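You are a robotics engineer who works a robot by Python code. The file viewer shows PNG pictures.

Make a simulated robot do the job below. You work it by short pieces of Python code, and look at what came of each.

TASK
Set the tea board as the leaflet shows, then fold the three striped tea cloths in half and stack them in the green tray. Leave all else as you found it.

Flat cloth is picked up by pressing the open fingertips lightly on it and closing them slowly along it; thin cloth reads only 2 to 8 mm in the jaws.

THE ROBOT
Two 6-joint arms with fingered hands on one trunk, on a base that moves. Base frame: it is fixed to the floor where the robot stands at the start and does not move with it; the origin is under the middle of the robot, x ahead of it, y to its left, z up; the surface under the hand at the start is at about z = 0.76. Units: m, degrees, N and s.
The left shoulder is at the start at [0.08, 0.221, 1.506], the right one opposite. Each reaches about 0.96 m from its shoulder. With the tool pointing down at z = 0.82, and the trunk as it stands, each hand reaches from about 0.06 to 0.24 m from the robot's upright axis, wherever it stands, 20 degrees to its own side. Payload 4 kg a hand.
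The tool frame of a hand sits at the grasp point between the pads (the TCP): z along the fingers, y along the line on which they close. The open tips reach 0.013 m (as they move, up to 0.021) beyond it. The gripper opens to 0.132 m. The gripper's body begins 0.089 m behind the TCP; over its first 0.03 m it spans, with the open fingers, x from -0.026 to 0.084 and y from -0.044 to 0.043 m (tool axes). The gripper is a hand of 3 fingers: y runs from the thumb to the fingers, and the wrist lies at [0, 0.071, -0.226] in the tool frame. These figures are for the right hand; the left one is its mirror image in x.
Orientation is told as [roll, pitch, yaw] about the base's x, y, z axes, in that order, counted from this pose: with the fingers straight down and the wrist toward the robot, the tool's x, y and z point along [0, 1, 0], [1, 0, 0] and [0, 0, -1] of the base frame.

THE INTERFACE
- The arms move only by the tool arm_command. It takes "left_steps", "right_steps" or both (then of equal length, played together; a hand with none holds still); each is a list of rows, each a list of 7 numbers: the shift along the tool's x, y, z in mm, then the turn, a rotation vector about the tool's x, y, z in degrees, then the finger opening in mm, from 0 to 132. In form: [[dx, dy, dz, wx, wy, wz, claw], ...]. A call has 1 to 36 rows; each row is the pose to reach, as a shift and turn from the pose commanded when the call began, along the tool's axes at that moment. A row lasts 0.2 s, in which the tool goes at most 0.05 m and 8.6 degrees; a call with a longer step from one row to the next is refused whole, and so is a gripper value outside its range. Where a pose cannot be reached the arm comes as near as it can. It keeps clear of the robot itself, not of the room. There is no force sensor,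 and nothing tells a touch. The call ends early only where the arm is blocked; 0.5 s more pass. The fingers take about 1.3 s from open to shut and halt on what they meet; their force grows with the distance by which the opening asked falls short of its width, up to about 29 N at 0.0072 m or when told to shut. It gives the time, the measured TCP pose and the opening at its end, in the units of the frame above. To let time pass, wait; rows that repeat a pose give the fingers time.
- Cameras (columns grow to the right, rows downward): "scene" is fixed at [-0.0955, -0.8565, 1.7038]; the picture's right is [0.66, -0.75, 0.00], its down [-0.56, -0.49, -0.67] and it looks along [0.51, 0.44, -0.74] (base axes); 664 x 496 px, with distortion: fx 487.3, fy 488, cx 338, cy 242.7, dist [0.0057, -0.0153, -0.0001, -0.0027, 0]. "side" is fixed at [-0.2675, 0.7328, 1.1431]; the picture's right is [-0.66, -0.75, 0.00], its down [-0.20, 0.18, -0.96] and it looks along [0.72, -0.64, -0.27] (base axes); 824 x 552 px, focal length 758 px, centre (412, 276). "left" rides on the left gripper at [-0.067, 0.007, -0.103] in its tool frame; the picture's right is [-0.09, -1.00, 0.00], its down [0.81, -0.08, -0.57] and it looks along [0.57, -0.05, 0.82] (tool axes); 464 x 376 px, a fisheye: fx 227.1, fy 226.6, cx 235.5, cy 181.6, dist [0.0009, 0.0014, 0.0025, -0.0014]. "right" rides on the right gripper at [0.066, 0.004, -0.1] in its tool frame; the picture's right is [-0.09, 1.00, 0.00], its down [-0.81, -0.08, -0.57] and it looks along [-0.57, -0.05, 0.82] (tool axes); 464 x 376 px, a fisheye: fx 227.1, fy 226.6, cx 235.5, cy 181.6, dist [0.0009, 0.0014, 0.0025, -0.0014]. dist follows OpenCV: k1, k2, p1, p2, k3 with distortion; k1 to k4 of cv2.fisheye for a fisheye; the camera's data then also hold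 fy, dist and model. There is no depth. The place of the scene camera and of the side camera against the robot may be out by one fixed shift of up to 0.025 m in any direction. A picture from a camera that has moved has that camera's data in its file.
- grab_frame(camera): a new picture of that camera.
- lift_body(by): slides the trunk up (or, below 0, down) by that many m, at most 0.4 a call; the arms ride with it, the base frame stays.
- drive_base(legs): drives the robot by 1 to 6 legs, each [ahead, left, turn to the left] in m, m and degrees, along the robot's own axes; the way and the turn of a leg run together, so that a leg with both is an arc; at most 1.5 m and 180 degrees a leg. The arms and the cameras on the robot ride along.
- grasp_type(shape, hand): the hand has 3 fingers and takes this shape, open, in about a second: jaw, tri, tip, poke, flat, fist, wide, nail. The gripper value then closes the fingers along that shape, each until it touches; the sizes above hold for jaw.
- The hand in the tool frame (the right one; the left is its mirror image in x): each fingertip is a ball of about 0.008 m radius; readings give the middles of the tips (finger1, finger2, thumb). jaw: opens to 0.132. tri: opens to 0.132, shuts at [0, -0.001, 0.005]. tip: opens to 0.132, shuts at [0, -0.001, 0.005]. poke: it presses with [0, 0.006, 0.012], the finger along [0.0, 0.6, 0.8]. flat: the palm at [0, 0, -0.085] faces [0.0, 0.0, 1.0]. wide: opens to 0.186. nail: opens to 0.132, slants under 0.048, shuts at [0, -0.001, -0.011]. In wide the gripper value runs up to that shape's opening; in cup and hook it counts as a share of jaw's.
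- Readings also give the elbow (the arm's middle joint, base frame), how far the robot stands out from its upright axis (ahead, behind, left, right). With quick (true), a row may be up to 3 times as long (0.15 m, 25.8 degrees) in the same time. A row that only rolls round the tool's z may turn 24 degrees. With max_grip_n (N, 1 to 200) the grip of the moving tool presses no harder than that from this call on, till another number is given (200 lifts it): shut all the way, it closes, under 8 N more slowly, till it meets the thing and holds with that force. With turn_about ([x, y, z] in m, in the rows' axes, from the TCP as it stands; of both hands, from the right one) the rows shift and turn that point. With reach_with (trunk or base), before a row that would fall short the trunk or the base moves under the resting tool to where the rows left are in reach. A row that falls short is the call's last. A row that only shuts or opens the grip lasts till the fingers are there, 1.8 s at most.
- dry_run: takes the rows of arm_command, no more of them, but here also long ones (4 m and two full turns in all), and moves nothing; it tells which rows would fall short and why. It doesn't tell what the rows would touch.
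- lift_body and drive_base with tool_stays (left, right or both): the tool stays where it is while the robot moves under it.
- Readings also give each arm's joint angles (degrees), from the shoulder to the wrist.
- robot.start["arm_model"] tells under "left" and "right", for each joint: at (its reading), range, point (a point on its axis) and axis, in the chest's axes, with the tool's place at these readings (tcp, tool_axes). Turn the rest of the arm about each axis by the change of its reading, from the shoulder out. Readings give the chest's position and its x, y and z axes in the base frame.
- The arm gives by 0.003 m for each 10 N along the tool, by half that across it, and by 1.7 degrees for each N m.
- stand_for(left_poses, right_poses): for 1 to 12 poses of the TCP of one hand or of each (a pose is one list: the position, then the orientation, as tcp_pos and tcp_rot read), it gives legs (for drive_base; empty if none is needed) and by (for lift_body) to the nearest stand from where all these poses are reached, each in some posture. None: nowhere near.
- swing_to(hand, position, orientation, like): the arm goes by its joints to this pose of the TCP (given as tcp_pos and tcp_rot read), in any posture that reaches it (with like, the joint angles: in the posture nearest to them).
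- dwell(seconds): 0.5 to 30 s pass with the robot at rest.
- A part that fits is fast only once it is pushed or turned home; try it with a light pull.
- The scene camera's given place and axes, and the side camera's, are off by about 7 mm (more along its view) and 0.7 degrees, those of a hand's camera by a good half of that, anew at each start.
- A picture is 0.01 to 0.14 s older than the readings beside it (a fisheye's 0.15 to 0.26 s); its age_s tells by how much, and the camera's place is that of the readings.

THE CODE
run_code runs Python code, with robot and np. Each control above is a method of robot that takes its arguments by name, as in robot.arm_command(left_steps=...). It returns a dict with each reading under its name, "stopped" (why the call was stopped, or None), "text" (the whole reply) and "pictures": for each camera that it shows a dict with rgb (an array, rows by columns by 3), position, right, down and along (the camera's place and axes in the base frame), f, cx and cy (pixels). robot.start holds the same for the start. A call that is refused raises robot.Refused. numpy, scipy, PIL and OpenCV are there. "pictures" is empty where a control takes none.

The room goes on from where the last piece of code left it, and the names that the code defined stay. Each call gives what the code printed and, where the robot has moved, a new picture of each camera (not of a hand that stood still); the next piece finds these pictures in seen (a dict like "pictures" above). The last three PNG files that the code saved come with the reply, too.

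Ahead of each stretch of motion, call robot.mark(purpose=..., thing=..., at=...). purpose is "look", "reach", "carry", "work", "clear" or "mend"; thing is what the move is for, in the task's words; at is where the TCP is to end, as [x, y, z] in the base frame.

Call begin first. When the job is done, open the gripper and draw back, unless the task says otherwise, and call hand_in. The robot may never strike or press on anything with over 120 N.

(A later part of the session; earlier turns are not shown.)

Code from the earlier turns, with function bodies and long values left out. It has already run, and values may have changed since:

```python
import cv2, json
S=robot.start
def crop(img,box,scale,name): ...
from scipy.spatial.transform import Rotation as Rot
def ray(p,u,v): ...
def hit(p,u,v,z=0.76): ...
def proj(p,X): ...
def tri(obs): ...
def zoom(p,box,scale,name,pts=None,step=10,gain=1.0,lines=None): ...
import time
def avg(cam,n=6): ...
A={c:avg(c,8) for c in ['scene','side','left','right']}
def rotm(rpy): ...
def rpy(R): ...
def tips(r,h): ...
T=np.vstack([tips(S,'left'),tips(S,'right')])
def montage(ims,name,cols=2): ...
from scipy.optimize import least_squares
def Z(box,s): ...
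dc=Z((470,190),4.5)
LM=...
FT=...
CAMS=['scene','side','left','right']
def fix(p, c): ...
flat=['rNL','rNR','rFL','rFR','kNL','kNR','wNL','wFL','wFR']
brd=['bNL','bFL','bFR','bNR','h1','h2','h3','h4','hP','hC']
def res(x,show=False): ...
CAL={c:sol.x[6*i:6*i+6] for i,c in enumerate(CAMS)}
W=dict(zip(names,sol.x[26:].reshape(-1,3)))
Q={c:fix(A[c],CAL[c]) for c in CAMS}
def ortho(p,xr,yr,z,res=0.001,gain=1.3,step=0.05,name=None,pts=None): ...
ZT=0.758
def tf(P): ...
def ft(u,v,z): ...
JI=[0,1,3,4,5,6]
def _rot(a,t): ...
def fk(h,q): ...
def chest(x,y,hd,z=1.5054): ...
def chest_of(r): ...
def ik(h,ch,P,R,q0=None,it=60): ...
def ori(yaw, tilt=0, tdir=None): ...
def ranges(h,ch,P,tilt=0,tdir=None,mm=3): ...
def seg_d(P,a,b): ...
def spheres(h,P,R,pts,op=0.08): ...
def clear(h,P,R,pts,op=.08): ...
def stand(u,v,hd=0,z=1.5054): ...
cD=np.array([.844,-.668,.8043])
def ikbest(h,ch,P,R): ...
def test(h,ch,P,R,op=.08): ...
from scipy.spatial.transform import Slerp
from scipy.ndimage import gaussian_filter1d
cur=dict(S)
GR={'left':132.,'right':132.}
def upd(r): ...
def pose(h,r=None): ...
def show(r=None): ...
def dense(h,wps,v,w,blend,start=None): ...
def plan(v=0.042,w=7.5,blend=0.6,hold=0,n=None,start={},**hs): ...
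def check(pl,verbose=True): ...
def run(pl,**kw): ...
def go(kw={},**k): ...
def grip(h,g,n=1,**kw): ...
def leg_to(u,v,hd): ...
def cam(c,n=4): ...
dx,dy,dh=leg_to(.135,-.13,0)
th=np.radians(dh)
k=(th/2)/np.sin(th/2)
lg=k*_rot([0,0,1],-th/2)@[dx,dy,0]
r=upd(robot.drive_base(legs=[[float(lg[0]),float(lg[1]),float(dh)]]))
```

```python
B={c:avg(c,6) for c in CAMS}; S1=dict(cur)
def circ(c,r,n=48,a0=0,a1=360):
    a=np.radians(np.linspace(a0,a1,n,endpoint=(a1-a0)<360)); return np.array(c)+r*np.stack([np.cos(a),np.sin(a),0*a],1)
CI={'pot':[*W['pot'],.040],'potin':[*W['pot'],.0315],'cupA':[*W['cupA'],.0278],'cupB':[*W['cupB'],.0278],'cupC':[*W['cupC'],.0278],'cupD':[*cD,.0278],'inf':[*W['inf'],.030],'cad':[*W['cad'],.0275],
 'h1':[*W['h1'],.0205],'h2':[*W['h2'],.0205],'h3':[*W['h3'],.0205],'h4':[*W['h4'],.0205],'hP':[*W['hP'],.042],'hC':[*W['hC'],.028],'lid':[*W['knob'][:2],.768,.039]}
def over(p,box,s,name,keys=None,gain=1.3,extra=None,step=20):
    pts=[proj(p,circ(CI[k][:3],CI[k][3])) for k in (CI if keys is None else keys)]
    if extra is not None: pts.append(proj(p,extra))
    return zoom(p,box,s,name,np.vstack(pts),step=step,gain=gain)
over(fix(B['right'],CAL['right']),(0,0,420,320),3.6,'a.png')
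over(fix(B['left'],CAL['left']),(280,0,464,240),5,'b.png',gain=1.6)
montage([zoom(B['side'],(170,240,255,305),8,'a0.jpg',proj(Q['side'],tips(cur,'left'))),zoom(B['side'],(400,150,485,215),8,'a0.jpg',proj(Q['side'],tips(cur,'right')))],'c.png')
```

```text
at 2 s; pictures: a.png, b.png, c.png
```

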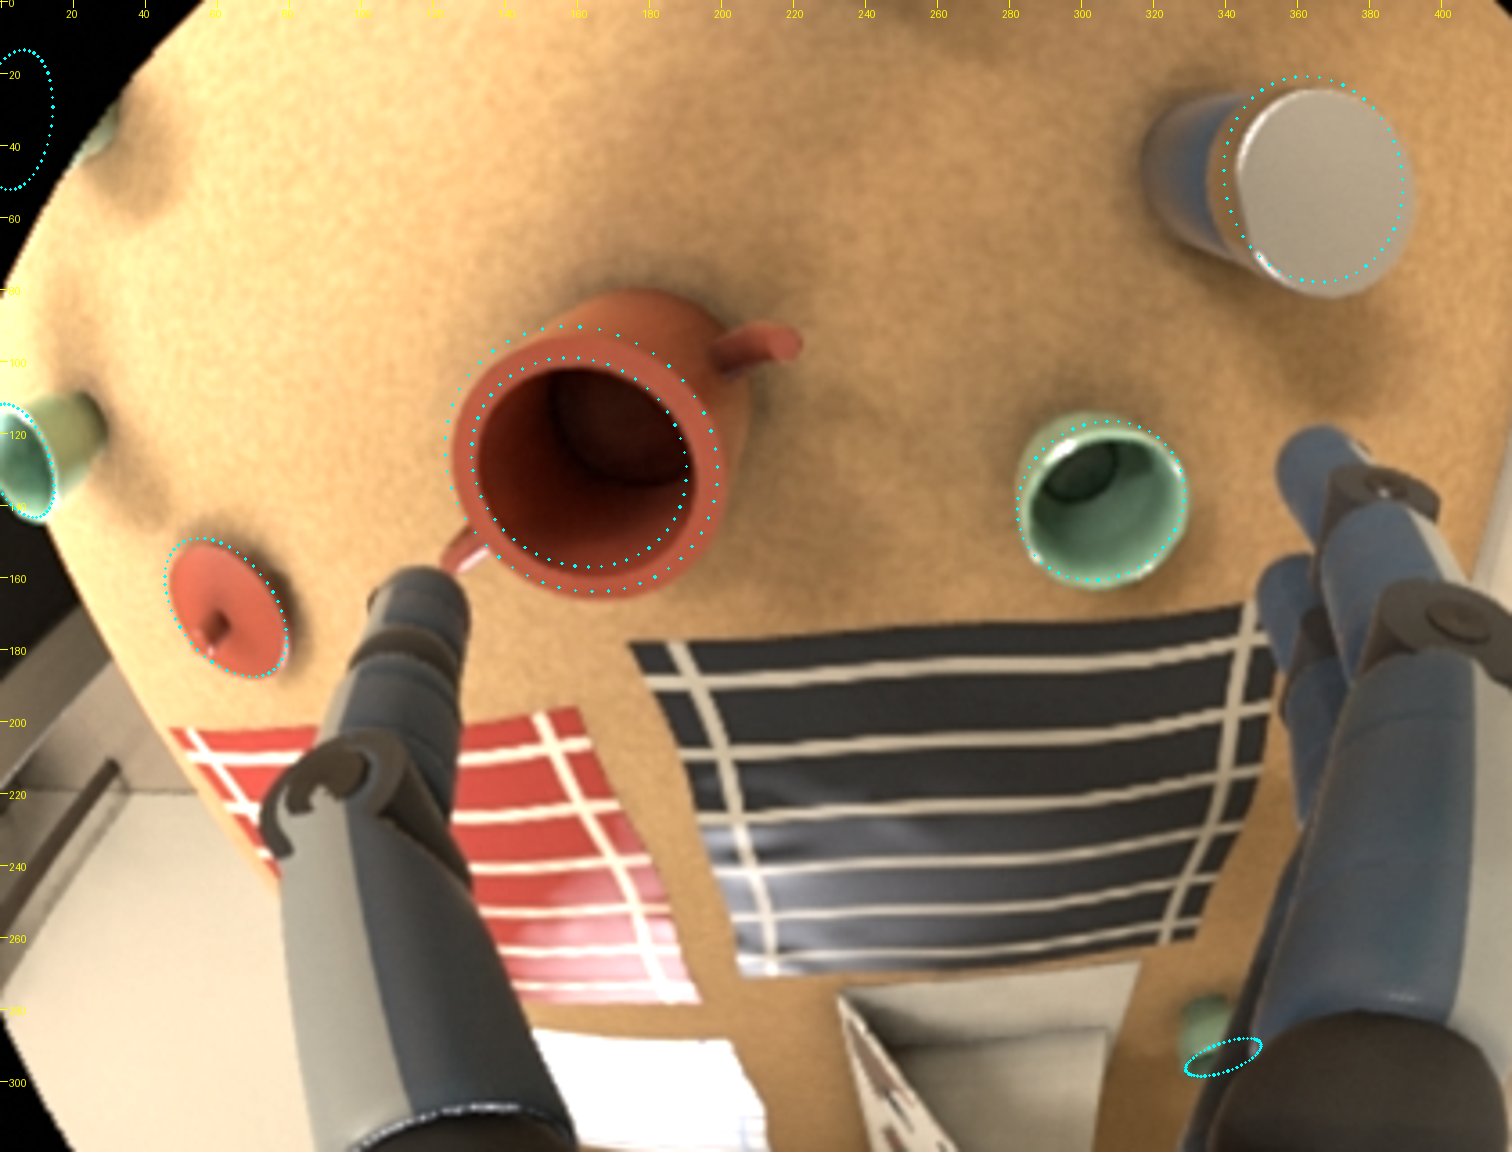

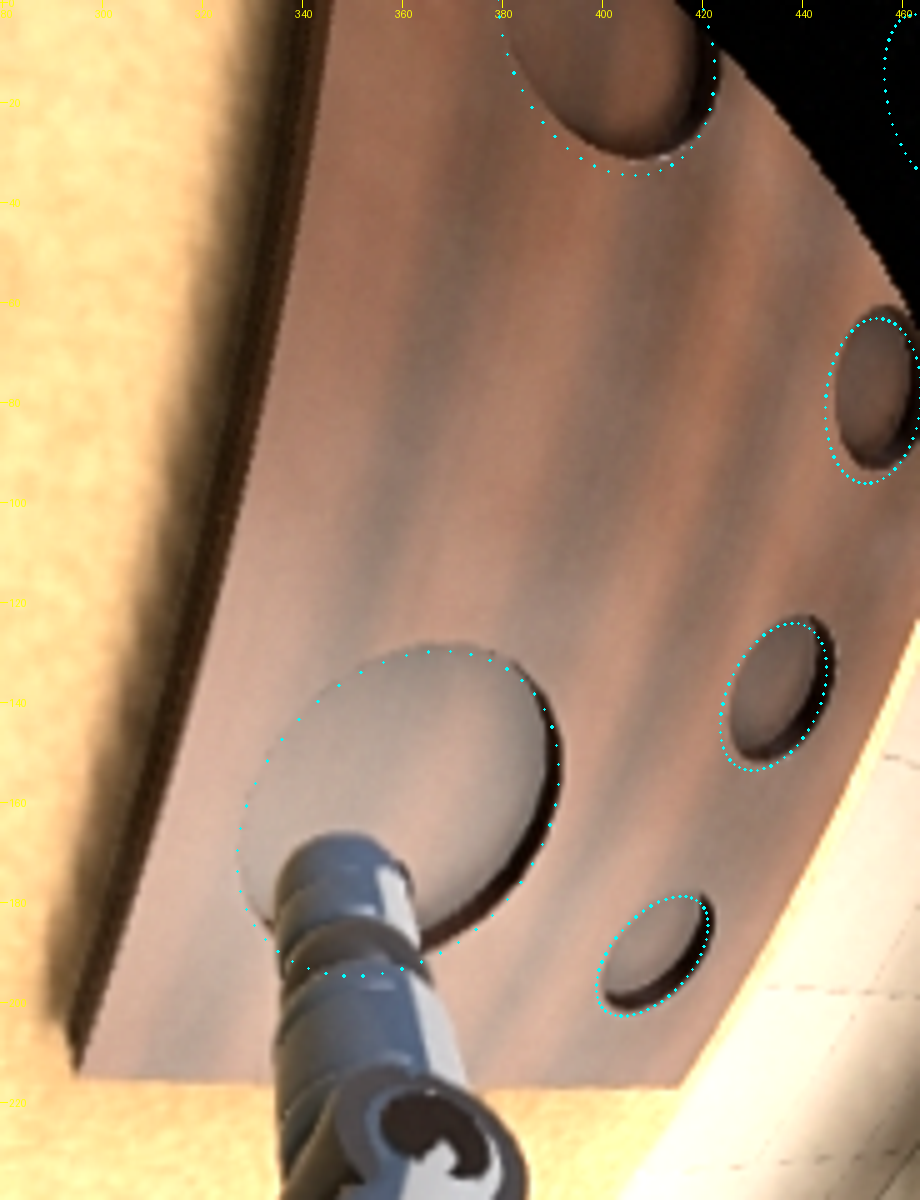

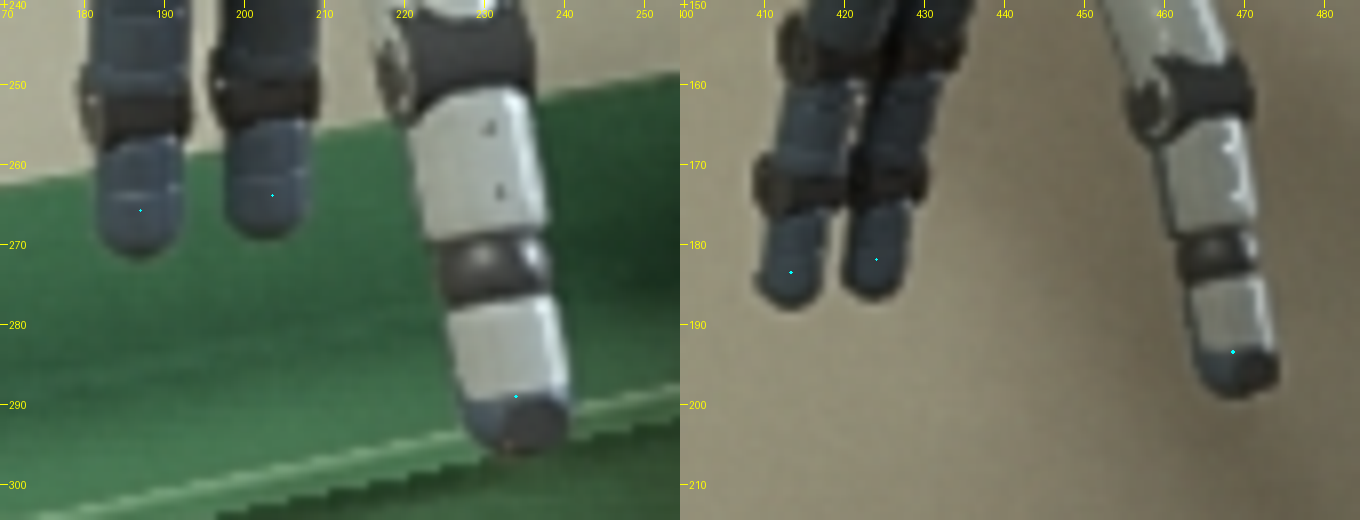

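```python
from scipy.ndimage import map_coordinates, gaussian_filter
def rays(p,uv):
    uv=np.atleast_2d(np.array(uv,float)); fy=p.get('fy',p['f']); x=(uv[:,0]-p['cx'])/p['f']; y=(uv[:,1]-p['cy'])/fy
    if p.get('model')=='fisheye':
        td=np.hypot(x,y); k=p['dist']; th=td
        for _ in range(8): th=td/(1+k[0]*th**2+k[1]*th**4+k[2]*th**6+k[3]*th**8)
        s=np.sin(th)/np.maximum(td,1e-9); d=np.stack([x*s,y*s,np.cos(th)],1)
    elif p.get('model')=='radial':
        K=np.array([[p['f'],0,p['cx']],[0,fy,p['cy']],[0,0,1.]]); xy=cv2.undistortPoints(uv[:,None,:],K,np.array(p['dist']))[:,0]; d=np.c_[xy,np.ones(len(xy))]
    else: d=np.stack([x,y,0*x+1],1)
    return d@np.stack([p['right'],p['down'],p['along']])
def hits(p,uv,z):
    d=rays(p,uv); return p['position']+d*((z-p['position'][2])/d[:,2])[:,None]
def cres(p,uv,c):
    H=hits(p,uv,c[2]); e=H[:,:2]-c[:2]; r=np.linalg.norm(e,axis=1); n=np.c_[e/r[:,None],0*r]
    t=np.c_[-n[:,1],n[:,0],0*r]; Pn=np.array(c[:3])+n*c[3]; a=proj(p,Pn); tt=proj(p,Pn+t*1e-4)-a; nn=np.c_[tt[:,1],-tt[:,0]]; nn/=np.linalg.norm(nn,axis=1)[:,None]
    nn*=np.sign(((proj(p,Pn+n*1e-4)-a)*nn).sum(1))[:,None]
    return ((uv-a)*nn).sum(1)
def edges(p,c,a0=0,a1=360,srch=.004,win=1.6,n=60,thr=3,pol=None):
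    img=gaussian_filter(np.log(p['rgb'].astype(float)+25)*100,(.6,.6,0)); Hh,Ww=img.shape[:2]
    def prof(c,offs):
        P=circ(c[:3],c[3],n,a0,a1); uv=proj(p,P); rad=(P-c[:3])/c[3]; t=np.c_[-rad[:,1],rad[:,0],0*rad[:,0]]
        tt=proj(p,P+t*1e-4)-uv; nn=np.c_[tt[:,1],-tt[:,0]]; nn/=np.linalg.norm(nn,axis=1)[:,None]; nn*=np.sign(((proj(p,P+rad*1e-4)-uv)*nn).sum(1))[:,None]
        def smp(o):
            X=uv[:,None,:]+nn[:,None,:]*o[None,:,None]; return np.stack([map_coordinates(img[...,k],[X[...,1],X[...,0]],order=1,mode='nearest') for k in range(3)],-1)
        dd=smp(offs+.5)-smp(offs-.5); g=np.linalg.norm(dd,axis=-1) if pol is None else np.maximum(dd@np.array(pol,float)/np.linalg.norm(pol),0)
        ok=(uv[:,0]>3)&(uv[:,0]<Ww-4)&(uv[:,1]>3)&(uv[:,1]<Hh-4)
        if p.get('model')=='fisheye': ok&=np.hypot(uv[:,0]-232,uv[:,1]-188)<250
        return uv,nn,g*ok[:,None]
    c=np.array(c,float)
    if srch:
        best=max(((np.sqrt(prof(c+[dx,dy,0,0],np.array([0.]))[2]).sum(),dx,dy) for dx in np.linspace(-srch,srch,13) for dy in np.linspace(-srch,srch,13))); c=c+[best[1],best[2],0,0]
    offs=np.arange(-win,win+.01,.1); uv,nn,g=prof(c,offs); i=g.argmax(1); ok=(i>0)&(i<len(offs)-1)&(g.max(1)>thr)
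    return (uv+nn*offs[i][:,None])[ok]
def fitc(obs,c0,free=(0,1),prior=None):
    c0=np.array(c0,float); free=list(free)
    def f(x):
        c=c0.copy(); c[free]=x; return np.concatenate([cres(p,uv,c) for p,uv in obs])
    s=least_squares(f,c0[free],loss='cauchy',f_scale=.4,x_scale=.001); c=c0.copy(); c[free]=s.x; return c,np.median(np.abs(s.fun)).round(2),len(s.fun)
VW={'sc':('scene',A['scene']),'sd':('side',A['side']),'l0':('left',A['left']),'r0':('right',A['right']),'l1':('left',B['left']),'r1':('right',B['right'])}
def V(k): return fix(VW[k][1],CAL[VW[k][0]])
EO={}
for v,ks in dict(r1=['pot','potin','cupC','cad','lid'],l1=['hP','hC','h1','h2','h3'],l0=['h1'],r0=['hC','h4','cupA','potin','lid'],sd=['h1','h2','h3','h4','hP','hC','potin'],sc=['h1','h2','h3','h4','hP','hC','potin','lid']).items():
    for k in ks:
        EO[v,k]=edges(V(v),CI[k],srch=.005 if v[0] in 'lr' else .001); print(v,k,*[np.round(x,4) for x in fitc([(V(v),EO[v,k])],CI[k],(0,1,3))])
def showE(v,box,s,name,gain=1.4): return zoom(V(v),box,s,name,np.vstack([e for (vv,k),e in EO.items() if vv==v]),step=20,gain=gain)
showE('r1',(30,10,410,200),4,'a.png'); montage([showE('l1',(300,0,464,220),4,'a0.jpg'),showE('r0',(50,0,330,280),3.1,'a0.jpg')],'b.png'); showE('sd',(190,230,510,430),4.5,'c.png')
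```

```text
r1 pot [ 0.6148 -0.1852  0.8298  0.0402] 0.16 58
r1 potin [ 0.6145 -0.1855  0.8298  0.0318] 0.22 60
r1 cupC [ 0.762  -0.2441  0.8044  0.0267] 0.3 54
r1 cad [ 0.8245 -0.1446  0.835   0.0284] 0.14 53
r1 lid [ 0.3794 -0.214   0.768   0.0379] 0.21 57
l1 hP [0.5071 0.3376 0.7768 0.0419] 0.24 52
l1 hC [0.4842 0.1618 0.7768 0.0287] 0.14 23
l1 h1 [0.4061 0.3809 0.7769 0.0205] 0.16 60
l1 h2 [0.3954 0.3006 0.7769 0.0205] 0.15 60
l1 h3 [0.3849 0.22   0.7769 0.0206] 0.13 28
l0 h1 [0.4081 0.3814 0.7769 0.0208] 0.12 26
r0 hC [0.4841 0.1657 0.7768 0.0283] 0.16 29
r0 h4 [0.3775 0.1434 0.7768 0.02  ] 0.15 60
r0 cupA [0.4172 0.0264 0.8042 0.027 ] 0.22 39
r0 potin [ 0.6149 -0.186   0.8298  0.0313] 0.17 60
r0 lid [ 0.3776 -0.2137  0.768   0.0381] 0.2 56
sd h1 [0.4082 0.3825 0.7769 0.02  ] 0.19 60
sd h2 [0.398  0.3029 0.7769 0.0199] 0.2 60
sd h3 [0.3875 0.2236 0.7769 0.0201] 0.21 60
sd h4 [0.3777 0.1437 0.7768 0.0197] 0.18 60
sd hP [0.5064 0.34   0.7768 0.0409] 0.16 58
sd hC [0.4842 0.166  0.7768 0.0276] 0.25 59
sd potin [ 0.6177 -0.1849  0.8298  0.0312] 0.22 54
sc h1 [0.4074 0.3821 0.7769 0.02  ] 0.14 60
sc h2 [0.3975 0.3029 0.7769 0.0199] 0.22 60
sc h3 [0.3878 0.2238 0.7769 0.0202] 0.16 60
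sc h4 [0.3778 0.1439 0.7768 0.0204] 0.15 60
sc hP [0.5068 0.3392 0.7768 0.0413] 0.18 59
sc hC [0.4845 0.1657 0.7768 0.0284] 0.13 60
sc potin [ 0.6155 -0.1803  0.8298  0.0316] 0.14 56
sc lid [ 0.3803 -0.2096  0.768   0.038 ] 0.25 59
at 2 s; pictures: a.png, b.png, c.png
```

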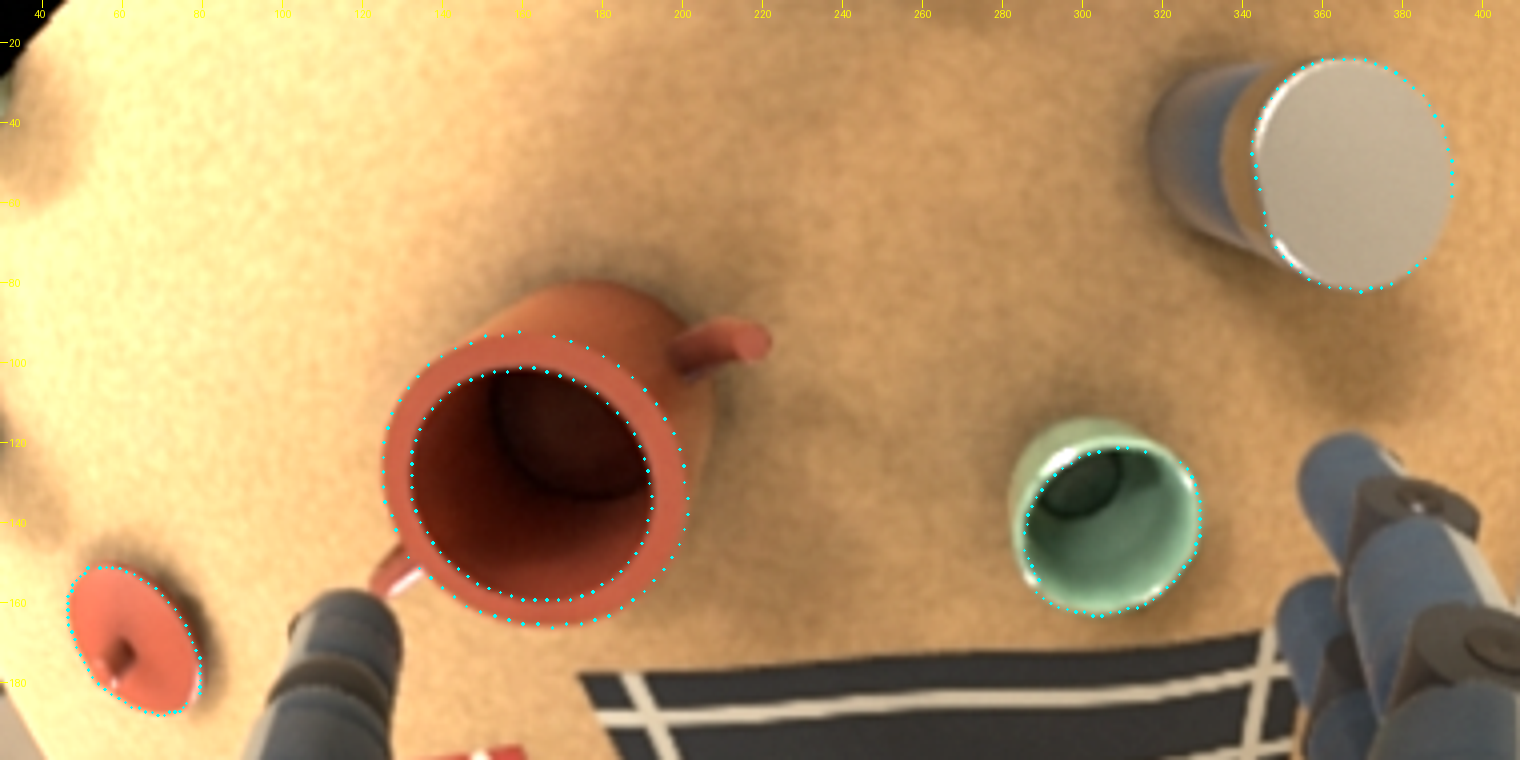

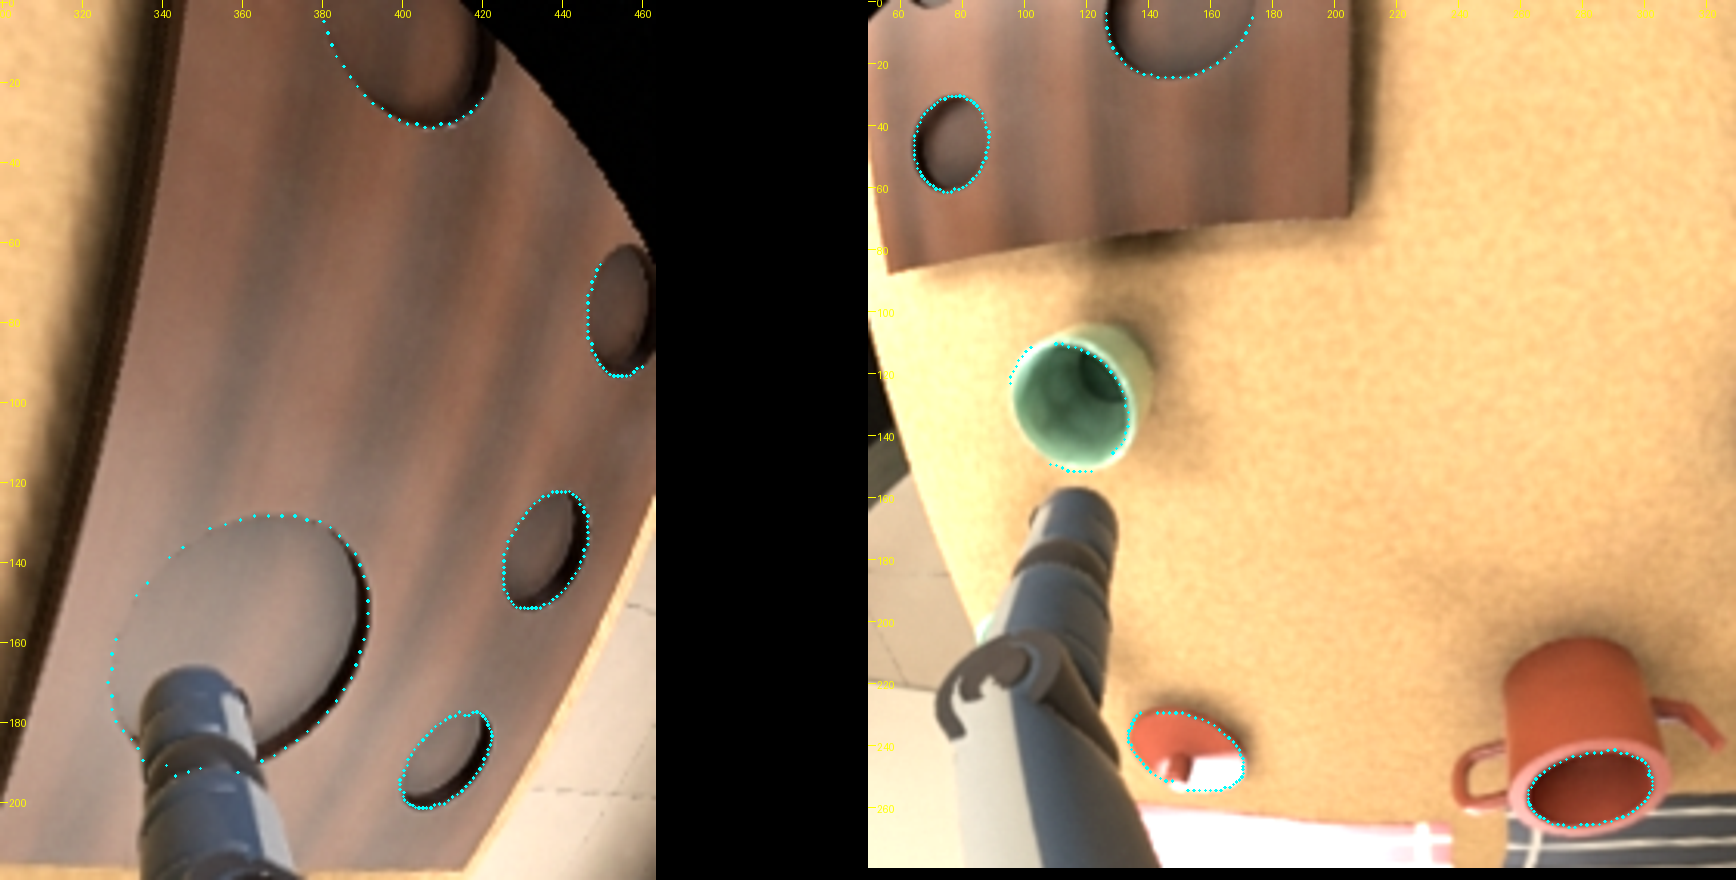

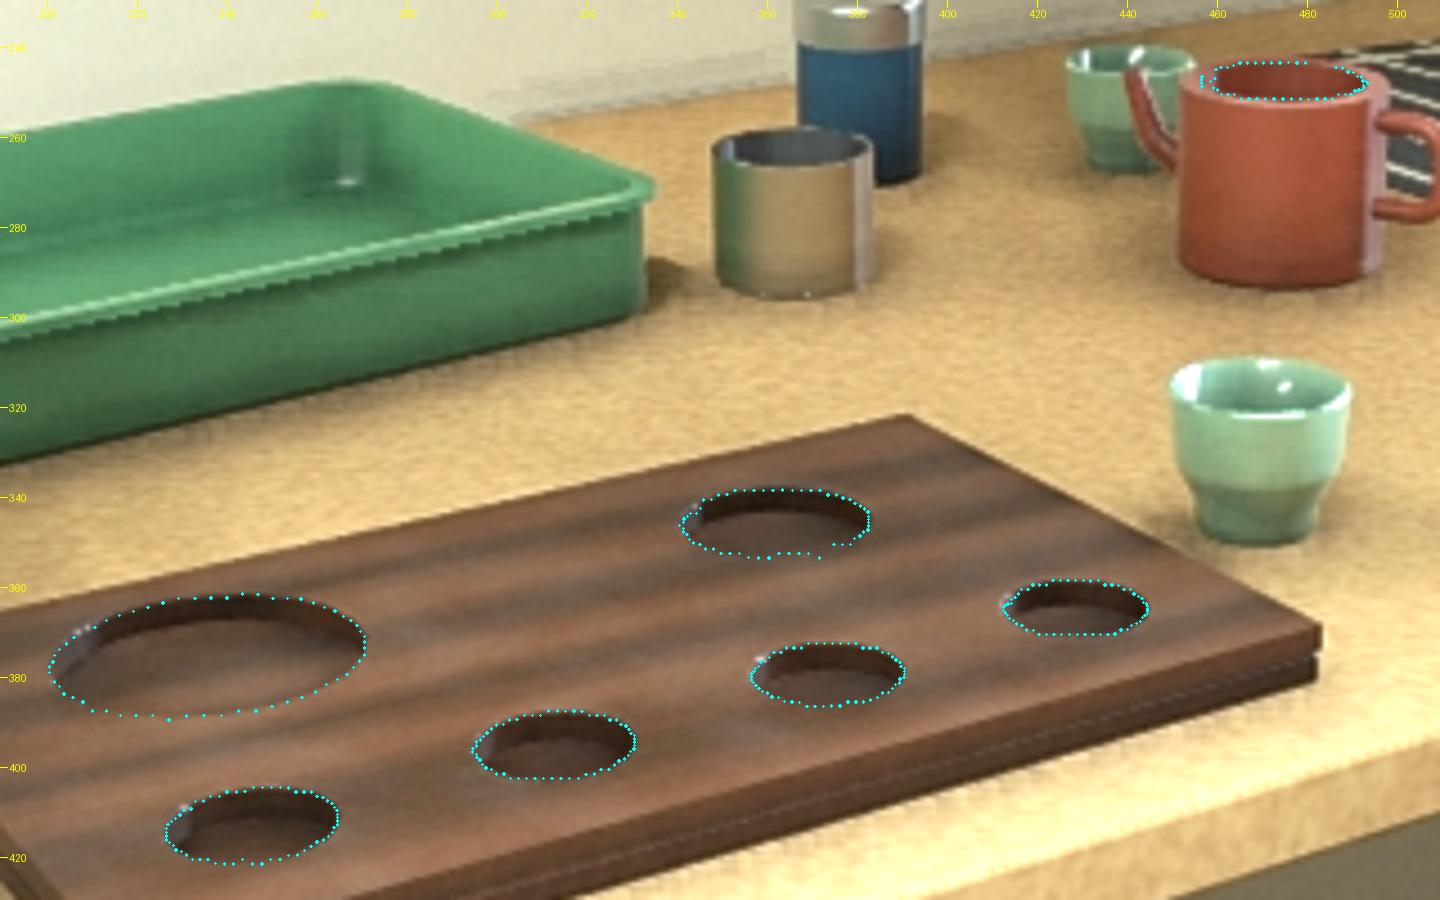

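```python
EO.pop(('r1','cupC'),None);EO.pop(('r0','cupA'),None)
PO={(dict(scene='sc',side='sd',left='l0',right='r0')[c],n):uv for n in LM if n[0]!='h' and n not in('pot',) for c,uv in LM[n].items()}
PO.pop(('sc','bNR'))
r36=Z((0,0),3.6); l5=Z((280,0),5)
PO['r1','kNL']=r36(626,642);PO['r1','kNR']=r36(738,978);PO['r1','rFL']=r36(578,706);PO['r1','rFR']=r36(702,1003);PO['r1','rNL']=r36(167,727);PO['r1','wFL']=r36(730,1040)
PO['l1','bFL']=l5(78,1076);PO['l1','bNL']=l5(678,1089)
PO['r1','cupC']=r36(1105,508)
TO=[(dict(scene='sc',side='sd',left='l0',right='r0')[c],P,uv,{'scene':.6,'side':1.0}.get(c,1.2)) for c in CAMS for P,uv in zip(T,FT[c]) if uv is not None]
T1=np.vstack([tips(S1,'left'),tips(S1,'right')])
TO+=[('sd',P,uv,.8) for P,uv in zip(T1,[(203,264.3),(187,266.4),(233.8,290),(413.2,183.9),(423.6,182.7),(468.8,194.3)])]
HOLES=['h1','h2','h3','h4','hP','hC']; DV={}
def BA(verbose=True):
    global ZT,ZB,Q
    pn=sorted({n for v,n in PO}); cn=sorted({k for v,k in EO}); hv=[v for v in VW if VW[v][0] in('left','right')]
    x0=np.r_[np.concatenate([CAL[c] for c in CAMS]),ZT,CI['h1'][2],np.concatenate([W[n] for n in pn]),np.concatenate([CI[k] for k in cn]),np.zeros(6*len(hv))]
    def un(x):
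        C={c:x[6*i:6*i+6] for i,c in enumerate(CAMS)}; i=26; X=dict(zip(pn,x[i:i+3*len(pn)].reshape(-1,3))); i+=3*len(pn)
        K=dict(zip(cn,x[i:i+4*len(cn)].reshape(-1,4))); i+=4*len(cn); D=dict(zip(hv,x[i:].reshape(-1,6))); return C,x[24],x[25],X,K,D
    def f(x,sh=False):
        C,zt,zb,X,K,D=un(x); q={v:fix(p,C[c]+D.get(v,0)) for v,(c,p) in VW.items()}; r=[]
        for v in VW:
            ns=[n for vv,n in PO if vv==v]
            if ns:
                e=proj(q[v],[X[n] for n in ns])-np.array([PO[v,n] for n in ns]); r.append(e.ravel()/.6)
                if sh: print(v,{n:x.round(1) for n,x in zip(ns,e) if np.abs(x).max()>1})
        for n in pn:
            if n in flat: r.append([(X[n][2]-zt-.0015)/.001])
            if n=='tNL': r.append([(X[n][2]-zt)/.0005])
            if n in brd: r.append([(X[n][2]-zb)/.0002])
        for (v,k),uv in EO.items():
            e=cres(q[v],uv[::2],K[k]); r.append(e/.6)
            if sh and np.median(np.abs(e))>.3: print(v,k,np.median(np.abs(e)).round(2))
        for k in cn:
            if k in HOLES: r.append([(K[k][2]-zb)/.0001])
            else: r.append([(K[k][2]-CI[k][2])/.003])
        if 'pot' in K and 'potin' in K: r.append((K['pot'][:3]-K['potin'][:3])/.0002)
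        if 'cad' in K: r.append((K['cad'][:3]-X['cad'])/.0005)
        for v,P,uv,s in TO: r.append((proj(fix(VW[v][1],C[VW[v][0]]),P)[0]-uv)/s)
        for c in CAMS: r+=[C[c][:3]/(0.015 if c in('scene','side') else 0.004),C[c][3:]/np.radians(.7 if c in('scene','side') else .5)]
        for v in hv: r+=[D[v][:3]/.0006,D[v][3:]/np.radians(.08)]
        return np.concatenate(r)
    s=least_squares(f,x0,loss='soft_l1',x_scale=.001,max_nfev=15); f(s.x,verbose); C,ZT,ZB,X,K,D=un(s.x)
    CAL.update(C);W.update(X);CI.update(K);DV.update(D);Q={c:fix(A[c],CAL[c]) for c in CAMS}
    for c in CAMS: print(c,(CAL[c][:3]*1000).round(1),np.degrees(CAL[c][3:]).round(2))
    for v in hv: print(v,(D[v][:3]*1000).round(1),np.degrees(D[v][3:]).round(2))
    print('ZT',ZT,'ZB',ZB)
    for k in cn: print(k,K[k].round(4))
t0=time.time();BA();print(time.time()-t0)
for n in ['cupA','cupB','cupC','inf','cad','knob']: print(n,W[n].round(4))
print('D',tri([(V('sd'),*dc(357,93)),(V('r1'),*r36(1222,1058))]))
```

```text
sc {}
sd {}
l0 {'tNL': array([ 1. , -0.1])}
r0 {}
l1 {}
r1 {'kNR': array([ 1.3, -0.2])}
sd hC 0.31
scene [  3.2  -5.3 -12.2] [ 0.39 -0.59 -0.43]
side [-5.1  3.4 -6.8] [-0.22 -0.16 -0.09]
left [ 4.6  0.6 -4.8] [ 0.1  -0.51 -0.17]
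right [1.3 7.2 0.5] [-0.12  0.17  0.24]
l0 [-0.1 -0.8 -0.2] [ 0.03  0.01 -0.02]
r0 [0.3 0.2 0.4] [0.01 0.04 0.05]
l1 [0.6 0.4 0.2] [-0.02 -0.    0.01]
r1 [-0.2 -0.7 -0.3] [ 0.01 -0.03 -0.05]
ZT 0.7567904690706335 ZB 0.7763525566501976
cad [ 0.8235 -0.1435  0.8354  0.0281]
h1 [0.4082 0.3821 0.7764 0.0202]
h2 [0.398  0.3023 0.7764 0.0201]
h3 [0.3877 0.2226 0.7763 0.0202]
h4 [0.3777 0.1425 0.7763 0.0199]
hC [0.4847 0.1647 0.7764 0.0281]
hP [0.5077 0.3391 0.7763 0.0415]
lid [ 0.3791 -0.2136  0.7688  0.0381]
pot [ 0.6152 -0.1843  0.8311  0.0399]
potin [ 0.6151 -0.1843  0.8311  0.0315]
13.953346490859985
cupA [0.4218 0.0268 0.8035]
cupB [ 0.3363 -0.097   0.8033]
cupC [ 0.7599 -0.2399  0.8043]
inf [ 0.7207 -0.027   0.8111]
cad [ 0.8235 -0.1434  0.8354]
knob [ 0.3796 -0.2134  0.7917]
D (array([ 0.84502617, -0.67472217,  0.80107218]), [array([-0.,  0.]), array([-0.,  0.])])
at 2 s; pictures: none, as the robot has not moved
```

```python
pot=CI['pot'][:3].copy()
pl=plan(left=[((.665,.16,.91),ori(25,16,10),124),((.65,-.03,.925),ori(65,10,0),115),((pot[0],pot[1],.895),ori(107),106)],
        right=[((.66,-.31,.93),ori(-45,10,-10),110),(ft(.50,-.44,.93),ori(-100,10,-10),80)])
check(pl)
```

```text
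left 18 rows; margin -3 err 0.0183 dq 12 q [-19.   3.  91.  30. -67. 128.] {}
right 18 rows; margin -3 err 0.0 dq 9 q [  33.  -15.  115.   41. -109.   66.] {}
left hand would fall short: row 2, 3, 4, 5, 6, 7, 8, 9, 10, 11, 12, 13, 14, 15, 16, 17, 18 (row 2: joint 5 at its end (1 is at the shoulder); short by 0.023 m and 6.0 degrees; another posture of the arm reaches the last pose; with reach_with the robot looks for a place from which the rows are in reach)
right hand would fall short: row 2, 3, 4, 5, 6, 7, 8, 9, 10, 11, 12, 13, 14, 15, 16, 17, 18 (row 2: joint 5 at its end (1 is at the shoulder); short by 0.016 m and 4.0 degrees; another posture of the arm reaches the last pose; with reach_with the robot looks for a place from which the rows are i
at 2 s; pictures: scene, side
```

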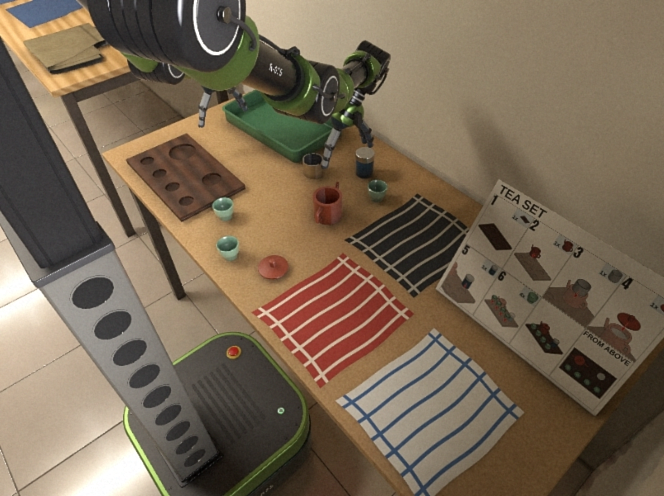

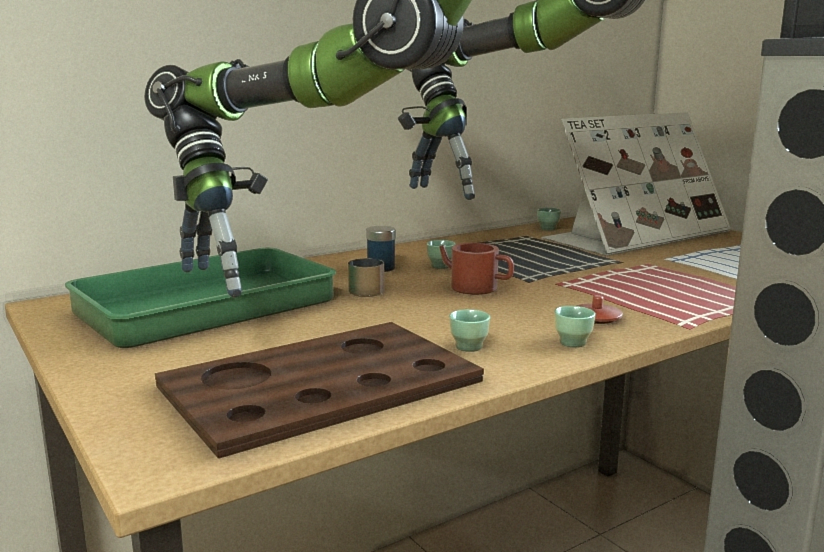

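```python
def prof(pl,h):
    q=np.array(cur[h+'_joint angles'])[JI]
    for P,R,g in pl[1][h]:
        q,e,m,pts=ik(h,chest_of(cur),P,R,q); print(h,tf(P),q.round(),round(e,3),'el',tf(pts[2]).round(2),'wr',tf(pts[4]).round(2))
pl=plan(left=[((.715,.22,.885),ori(12,20,10),126),((.69,.05,.905),ori(55,16,0),116),((pot[0],pot[1],.895),ori(107),106)],
        right=[((.70,-.28,.915),ori(-35,15,0),115),(ft(.54,-.40,.90),ori(-100,10,-10),80)])
check(pl);prof(pl,'left');prof(pl,'right')
```

```text
left 19 rows; margin 1 err 0.0 dq 11 q [-19.   3.  91.  30. -67. 128.] {}
right 19 rows; margin 0 err 0.0 dq 8 q [ 23. -13. 108.  41. -99.  72.] {}
right hand would fall short: row 2 (row 2: joint 5 at its end (1 is at the shoulder); short by 0.007 m and 2.0 degrees; another posture of the arm reaches the last pose; with reach_with the robot looks for a place from which the rows are in reach)
left fingertips at the last pose, as now bent (base frame): [[0.603, -0.11, 0.892], [0.58, -0.117, 0.892], [0.635, -0.256, 0.893]]
right fingertips at the last pose, as now bent (base frame): [[0.484, -0.538, 0.899], [0.461, -0.533, 0.895], [0.498, -0.389, 0.898]]
left [0.612  0.3629 0.8662] [  32.   26.   55.  -20. -114.  -33.] 0.0 el [0.39 0.19 1.18] wr [0.68 0.36 1.09]
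left [0.6269 0.3508 0.8702] [  31.   24.   59.  -16. -114.  -28.] 0.0 el [0.39 0.18 1.18] wr [0.68 0.35 1.1 ]
left [0.6471 0.3345 0.8755] [  29.   22.   64.  -10. -114.  -21.] 0.0 el [0.38 0.17 1.17] wr [0.68 0.34 1.11]
left [0.6666 0.3178 0.8808] [  28.   20.   68.   -5. -112.  -13.] 0.0 el [0.37 0.16 1.17] wr [0.67 0.32 1.12]
left [0.6796 0.2971 0.8855] [  26.   18.   72.   -0. -111.   -5.] 0.0 el [0.36 0.15 1.16] wr [0.67 0.3  1.12]
left [0.6819 0.2698 0.8891] [  24.   16.   75.    6. -112.    4.] 0.0 el [0.36 0.15 1.16] wr [0.67 0.28 1.12]
left [0.6813 0.2408 0.8925] [  22.   15.   77.   12. -113.   14.] 0.0 el [0.35 0.14 1.15] wr [0.67 0.26 1.13]
left [0.6806 0.2117 0.8959] [  20.   13.   80.   18. -113.   24.] 0.0 el [0.34 0.13 1.15] wr [0.66 0.24 1.13]
left [0.6799 0.1825 0.8993] [  18.   11.   83.   24. -111.   34.] 0.0 el [0.33 0.12 1.15] wr [0.66 0.22 1.13]
left [0.679  0.1533 0.9025] [  15.    9.   85.   29. -108.   44.] 0.0 el [0.32 0.11 1.14] wr [0.65 0.2  1.13]
left [0.6761 0.1226 0.904 ] [  12.    8.   88.   33. -105.   54.] 0.0 el [0.31 0.11 1.14] wr [0.65 0.18 1.13]
left [0.6705 0.09   0.9032] [   8.    6.   90.   35. -100.   65.] 0.0 el [0.3  0.1  1.14] wr [0.64 0.15 1.13]
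left [0.6642 0.0569 0.9018] [  4.   4.  91.  36. -95.  75.] 0.0 el [0.29 0.09 1.13] wr [0.64 0.11 1.13]
left [0.658  0.0239 0.9005] [ -1.   3.  92.  37. -90.  85.] 0.0 el [0.29 0.09 1.13] wr [0.63 0.08 1.13]
left [ 0.6517 -0.0091  0.8991] [ -5.   3.  92.  37. -84.  96.] 0.0 el [0.28 0.08 1.13] wr [0.62 0.05 1.13]
left [ 0.6455 -0.0422  0.8977] [-10.   2.  93.  36. -78. 106.] 0.0 el [0.28 0.08 1.13] wr [0.62 0.02 1.12]
left [ 0.6393 -0.0752  0.8964] [-14.   3.  92.  33. -73. 117.] 0.0 el [0.28 0.08 1.13] wr [ 0.61 -0.01  1.12]
left [ 0.6346 -0.0997  0.8953] [-18.   3.  92.  31. -69. 125.] 0.0 el [0.28 0.07 1.13] wr [ 0.61 -0.04  1.12]
left [ 0.6331 -0.1079  0.895 ] [-19.   3.  91.  30. -67. 128.] 0.0 el [0.28 0.07 1.13] wr [ 0.6  -0.04  1.12]
right [ 0.711  -0.0973  0.9286] [ -25.   43.   36.   18. -115.   28.] 0.0 el [ 0.48 -0.24  1.26] wr [ 0.78 -0.1   1.15]
right [ 0.7135 -0.1107  0.9267] [ -23.   39.   44.   19. -115.   31.] 0.0 el [ 0.47 -0.25  1.24] wr [ 0.77 -0.12  1.16]
right [ 0.7169 -0.1287  0.9241] [ -21.   34.   52.   21. -115.   34.] 0.0 el [ 0.45 -0.27  1.22] wr [ 0.77 -0.15  1.15]
right [ 0.7203 -0.1467  0.9215] [ -19.   31.   58.   22. -113.   37.] 0.0 el [ 0.43 -0.28  1.2 ] wr [ 0.76 -0.17  1.15]
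right [ 0.7235 -0.1647  0.919 ] [ -17.   27.   63.   23. -111.   39.] 0.0 el [ 0.42 -0.29  1.19] wr [ 0.75 -0.2   1.15]
right [ 0.7248 -0.1828  0.9165] [ -15.   24.   68.   24. -109.   42.] 0.0 el [ 0.4  -0.31  1.18] wr [ 0.74 -0.22  1.15]
right [ 0.7186 -0.2008  0.9146] [ -13.   21.   72.   26. -108.   45.] 0.0 el [ 0.39 -0.32  1.17] wr [ 0.72 -0.24  1.15]
right [ 0.7047 -0.2189  0.9131] [ -11.   17.   77.   28. -107.   49.] 0.0 el [ 0.37 -0.33  1.16] wr [ 0.7  -0.27  1.14]
right [ 0.6884 -0.2371  0.9118] [  -8.   13.   82.   30. -107.   52.] 0.0 el [ 0.34 -0.34  1.15] wr [ 0.68 -0.29  1.14]
right [ 0.6719 -0.2552  0.9105] [  -6.   10.   87.   32. -106.   56.] 0.0 el [ 0.32 -0.34  1.14] wr [ 0.66 -0.31  1.14]
right [ 0.6554 -0.2733  0.9092] [  -3.    6.   90.   33. -105.   59.] 0.0 el [ 0.3  -0.35  1.14] wr [ 0.64 -0.33  1.14]
right [ 0.6389 -0.2914  0.9079] [  -0.    3.   94.   35. -104.   62.] 0.0 el [ 0.28 -0.35  1.13] wr [ 0.62 -0.35  1.14]
right [ 0.6224 -0.3096  0.9065] [   3.   -0.   97.   36. -103.   64.] 0.0 el [ 0.26 -0.35  1.13] wr [ 0.6  -0.37  1.13]
right [ 0.6059 -0.3277  0.9052] [   6.   -3.  100.   37. -102.   66.] 0.0 el [ 0.24 -0.35  1.13] wr [ 0.58 -0.39  1.13]
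right [ 0.5893 -0.3458  0.9039] [  10.   -6.  102.   38. -101.   68.] 0.0 el [ 0.22 -0.35  1.13] wr [ 0.56 -0.41  1.13]
right [ 0.5728 -0.364   0.9026] [  14.   -8.  104.   39. -100.   70.] 0.0 el [ 0.21 -0.35  1.13] wr [ 0.54 -0.43  1.13]
right [ 0.5563 -0.3821  0.9013] [  18.  -11.  106.   40. -100.   71.] 0.0 el [ 0.19 -0.34  1.13] wr [ 0.52 -0.45  1.12]
right [ 0.5441 -0.3955  0.9003] [ 21. -12. 107.  41. -99.  71.] 0.0 el [ 0.18 -0.34  1.13] wr [ 0.5  -0.46  1.12]
right [ 0.54 -0.4   0.9 ] [ 23. -13. 108.  41. -99.  72.] 0.0 el [ 0.18 -0.33  1.13] wr [ 0.5  -0.47  1.12]
at 2 s; pictures: scene, side
```

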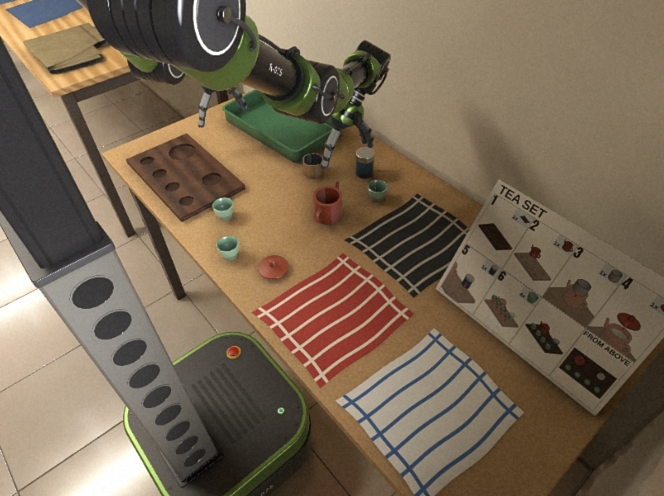

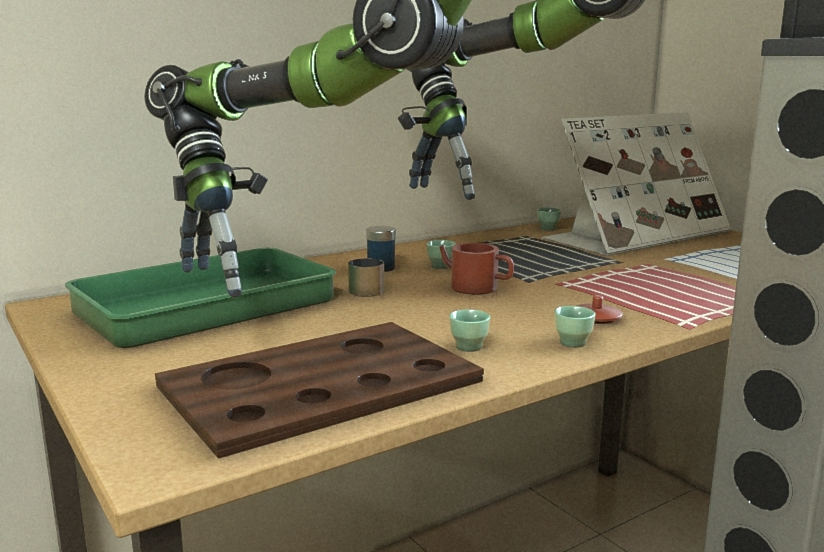

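```python
robot.mark(purpose='reach',thing='teapot',at=[float(pot[0]),float(pot[1]),.818])
r=go(left=[((.715,.22,.885),ori(12,20,10),126),((.69,.05,.905),ori(55,16,0),116),((pot[0],pot[1],.895),ori(107),106)],
        right=[((.735,-.27,.915),ori(-30,16,0),115),(ft(.55,-.43,.90),ori(-100,10,-10),80)])
show(); print(r['left_fingertips'])
VW['l2']=('left',avg('left',5)); over(V('l2'),(0,0,464,376),3.2,'a.png')
```

```text
left 19 rows; margin 1 err 0.0 dq 11 q [-19.   3.  91.  30. -67. 128.] {}
right 19 rows; margin 1 err 0.0 dq 6 q [  27.   -9.  105.   41. -102.   69.] {}
every row is in reach
left fingertips at the last pose, as now bent (base frame): [[0.603, -0.11, 0.892], [0.58, -0.117, 0.892], [0.635, -0.256, 0.893]]
right fingertips at the last pose, as now bent (base frame): [[0.49, -0.569, 0.899], [0.467, -0.565, 0.895], [0.504, -0.42, 0.898]]
left [0.6133, -0.1835, 0.8968] [0.0, 0.2, 106.7] w 0.1083 q [-19.0, 2.7, 0.0, 92.0, 30.6, -67.8, 128.1]
right [0.4905, -0.4938, 0.9025] [9.9, -0.1, -99.9] w 0.0795 q [27.3, -9.7, 0.0, 105.4, 40.9, -102.7, 68.5]
t 7.2 base [0.1288, -0.1481, -7.1] chest [0.1276, -0.1468, 1.5054] stopped None
[[-0.0122, 0.0609, 0.0053], [0.0123, 0.061, 0.0059], [-0.0001, -0.062, 0.004]]
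at 7 s; pictures: scene, right, left, side, a.png
```

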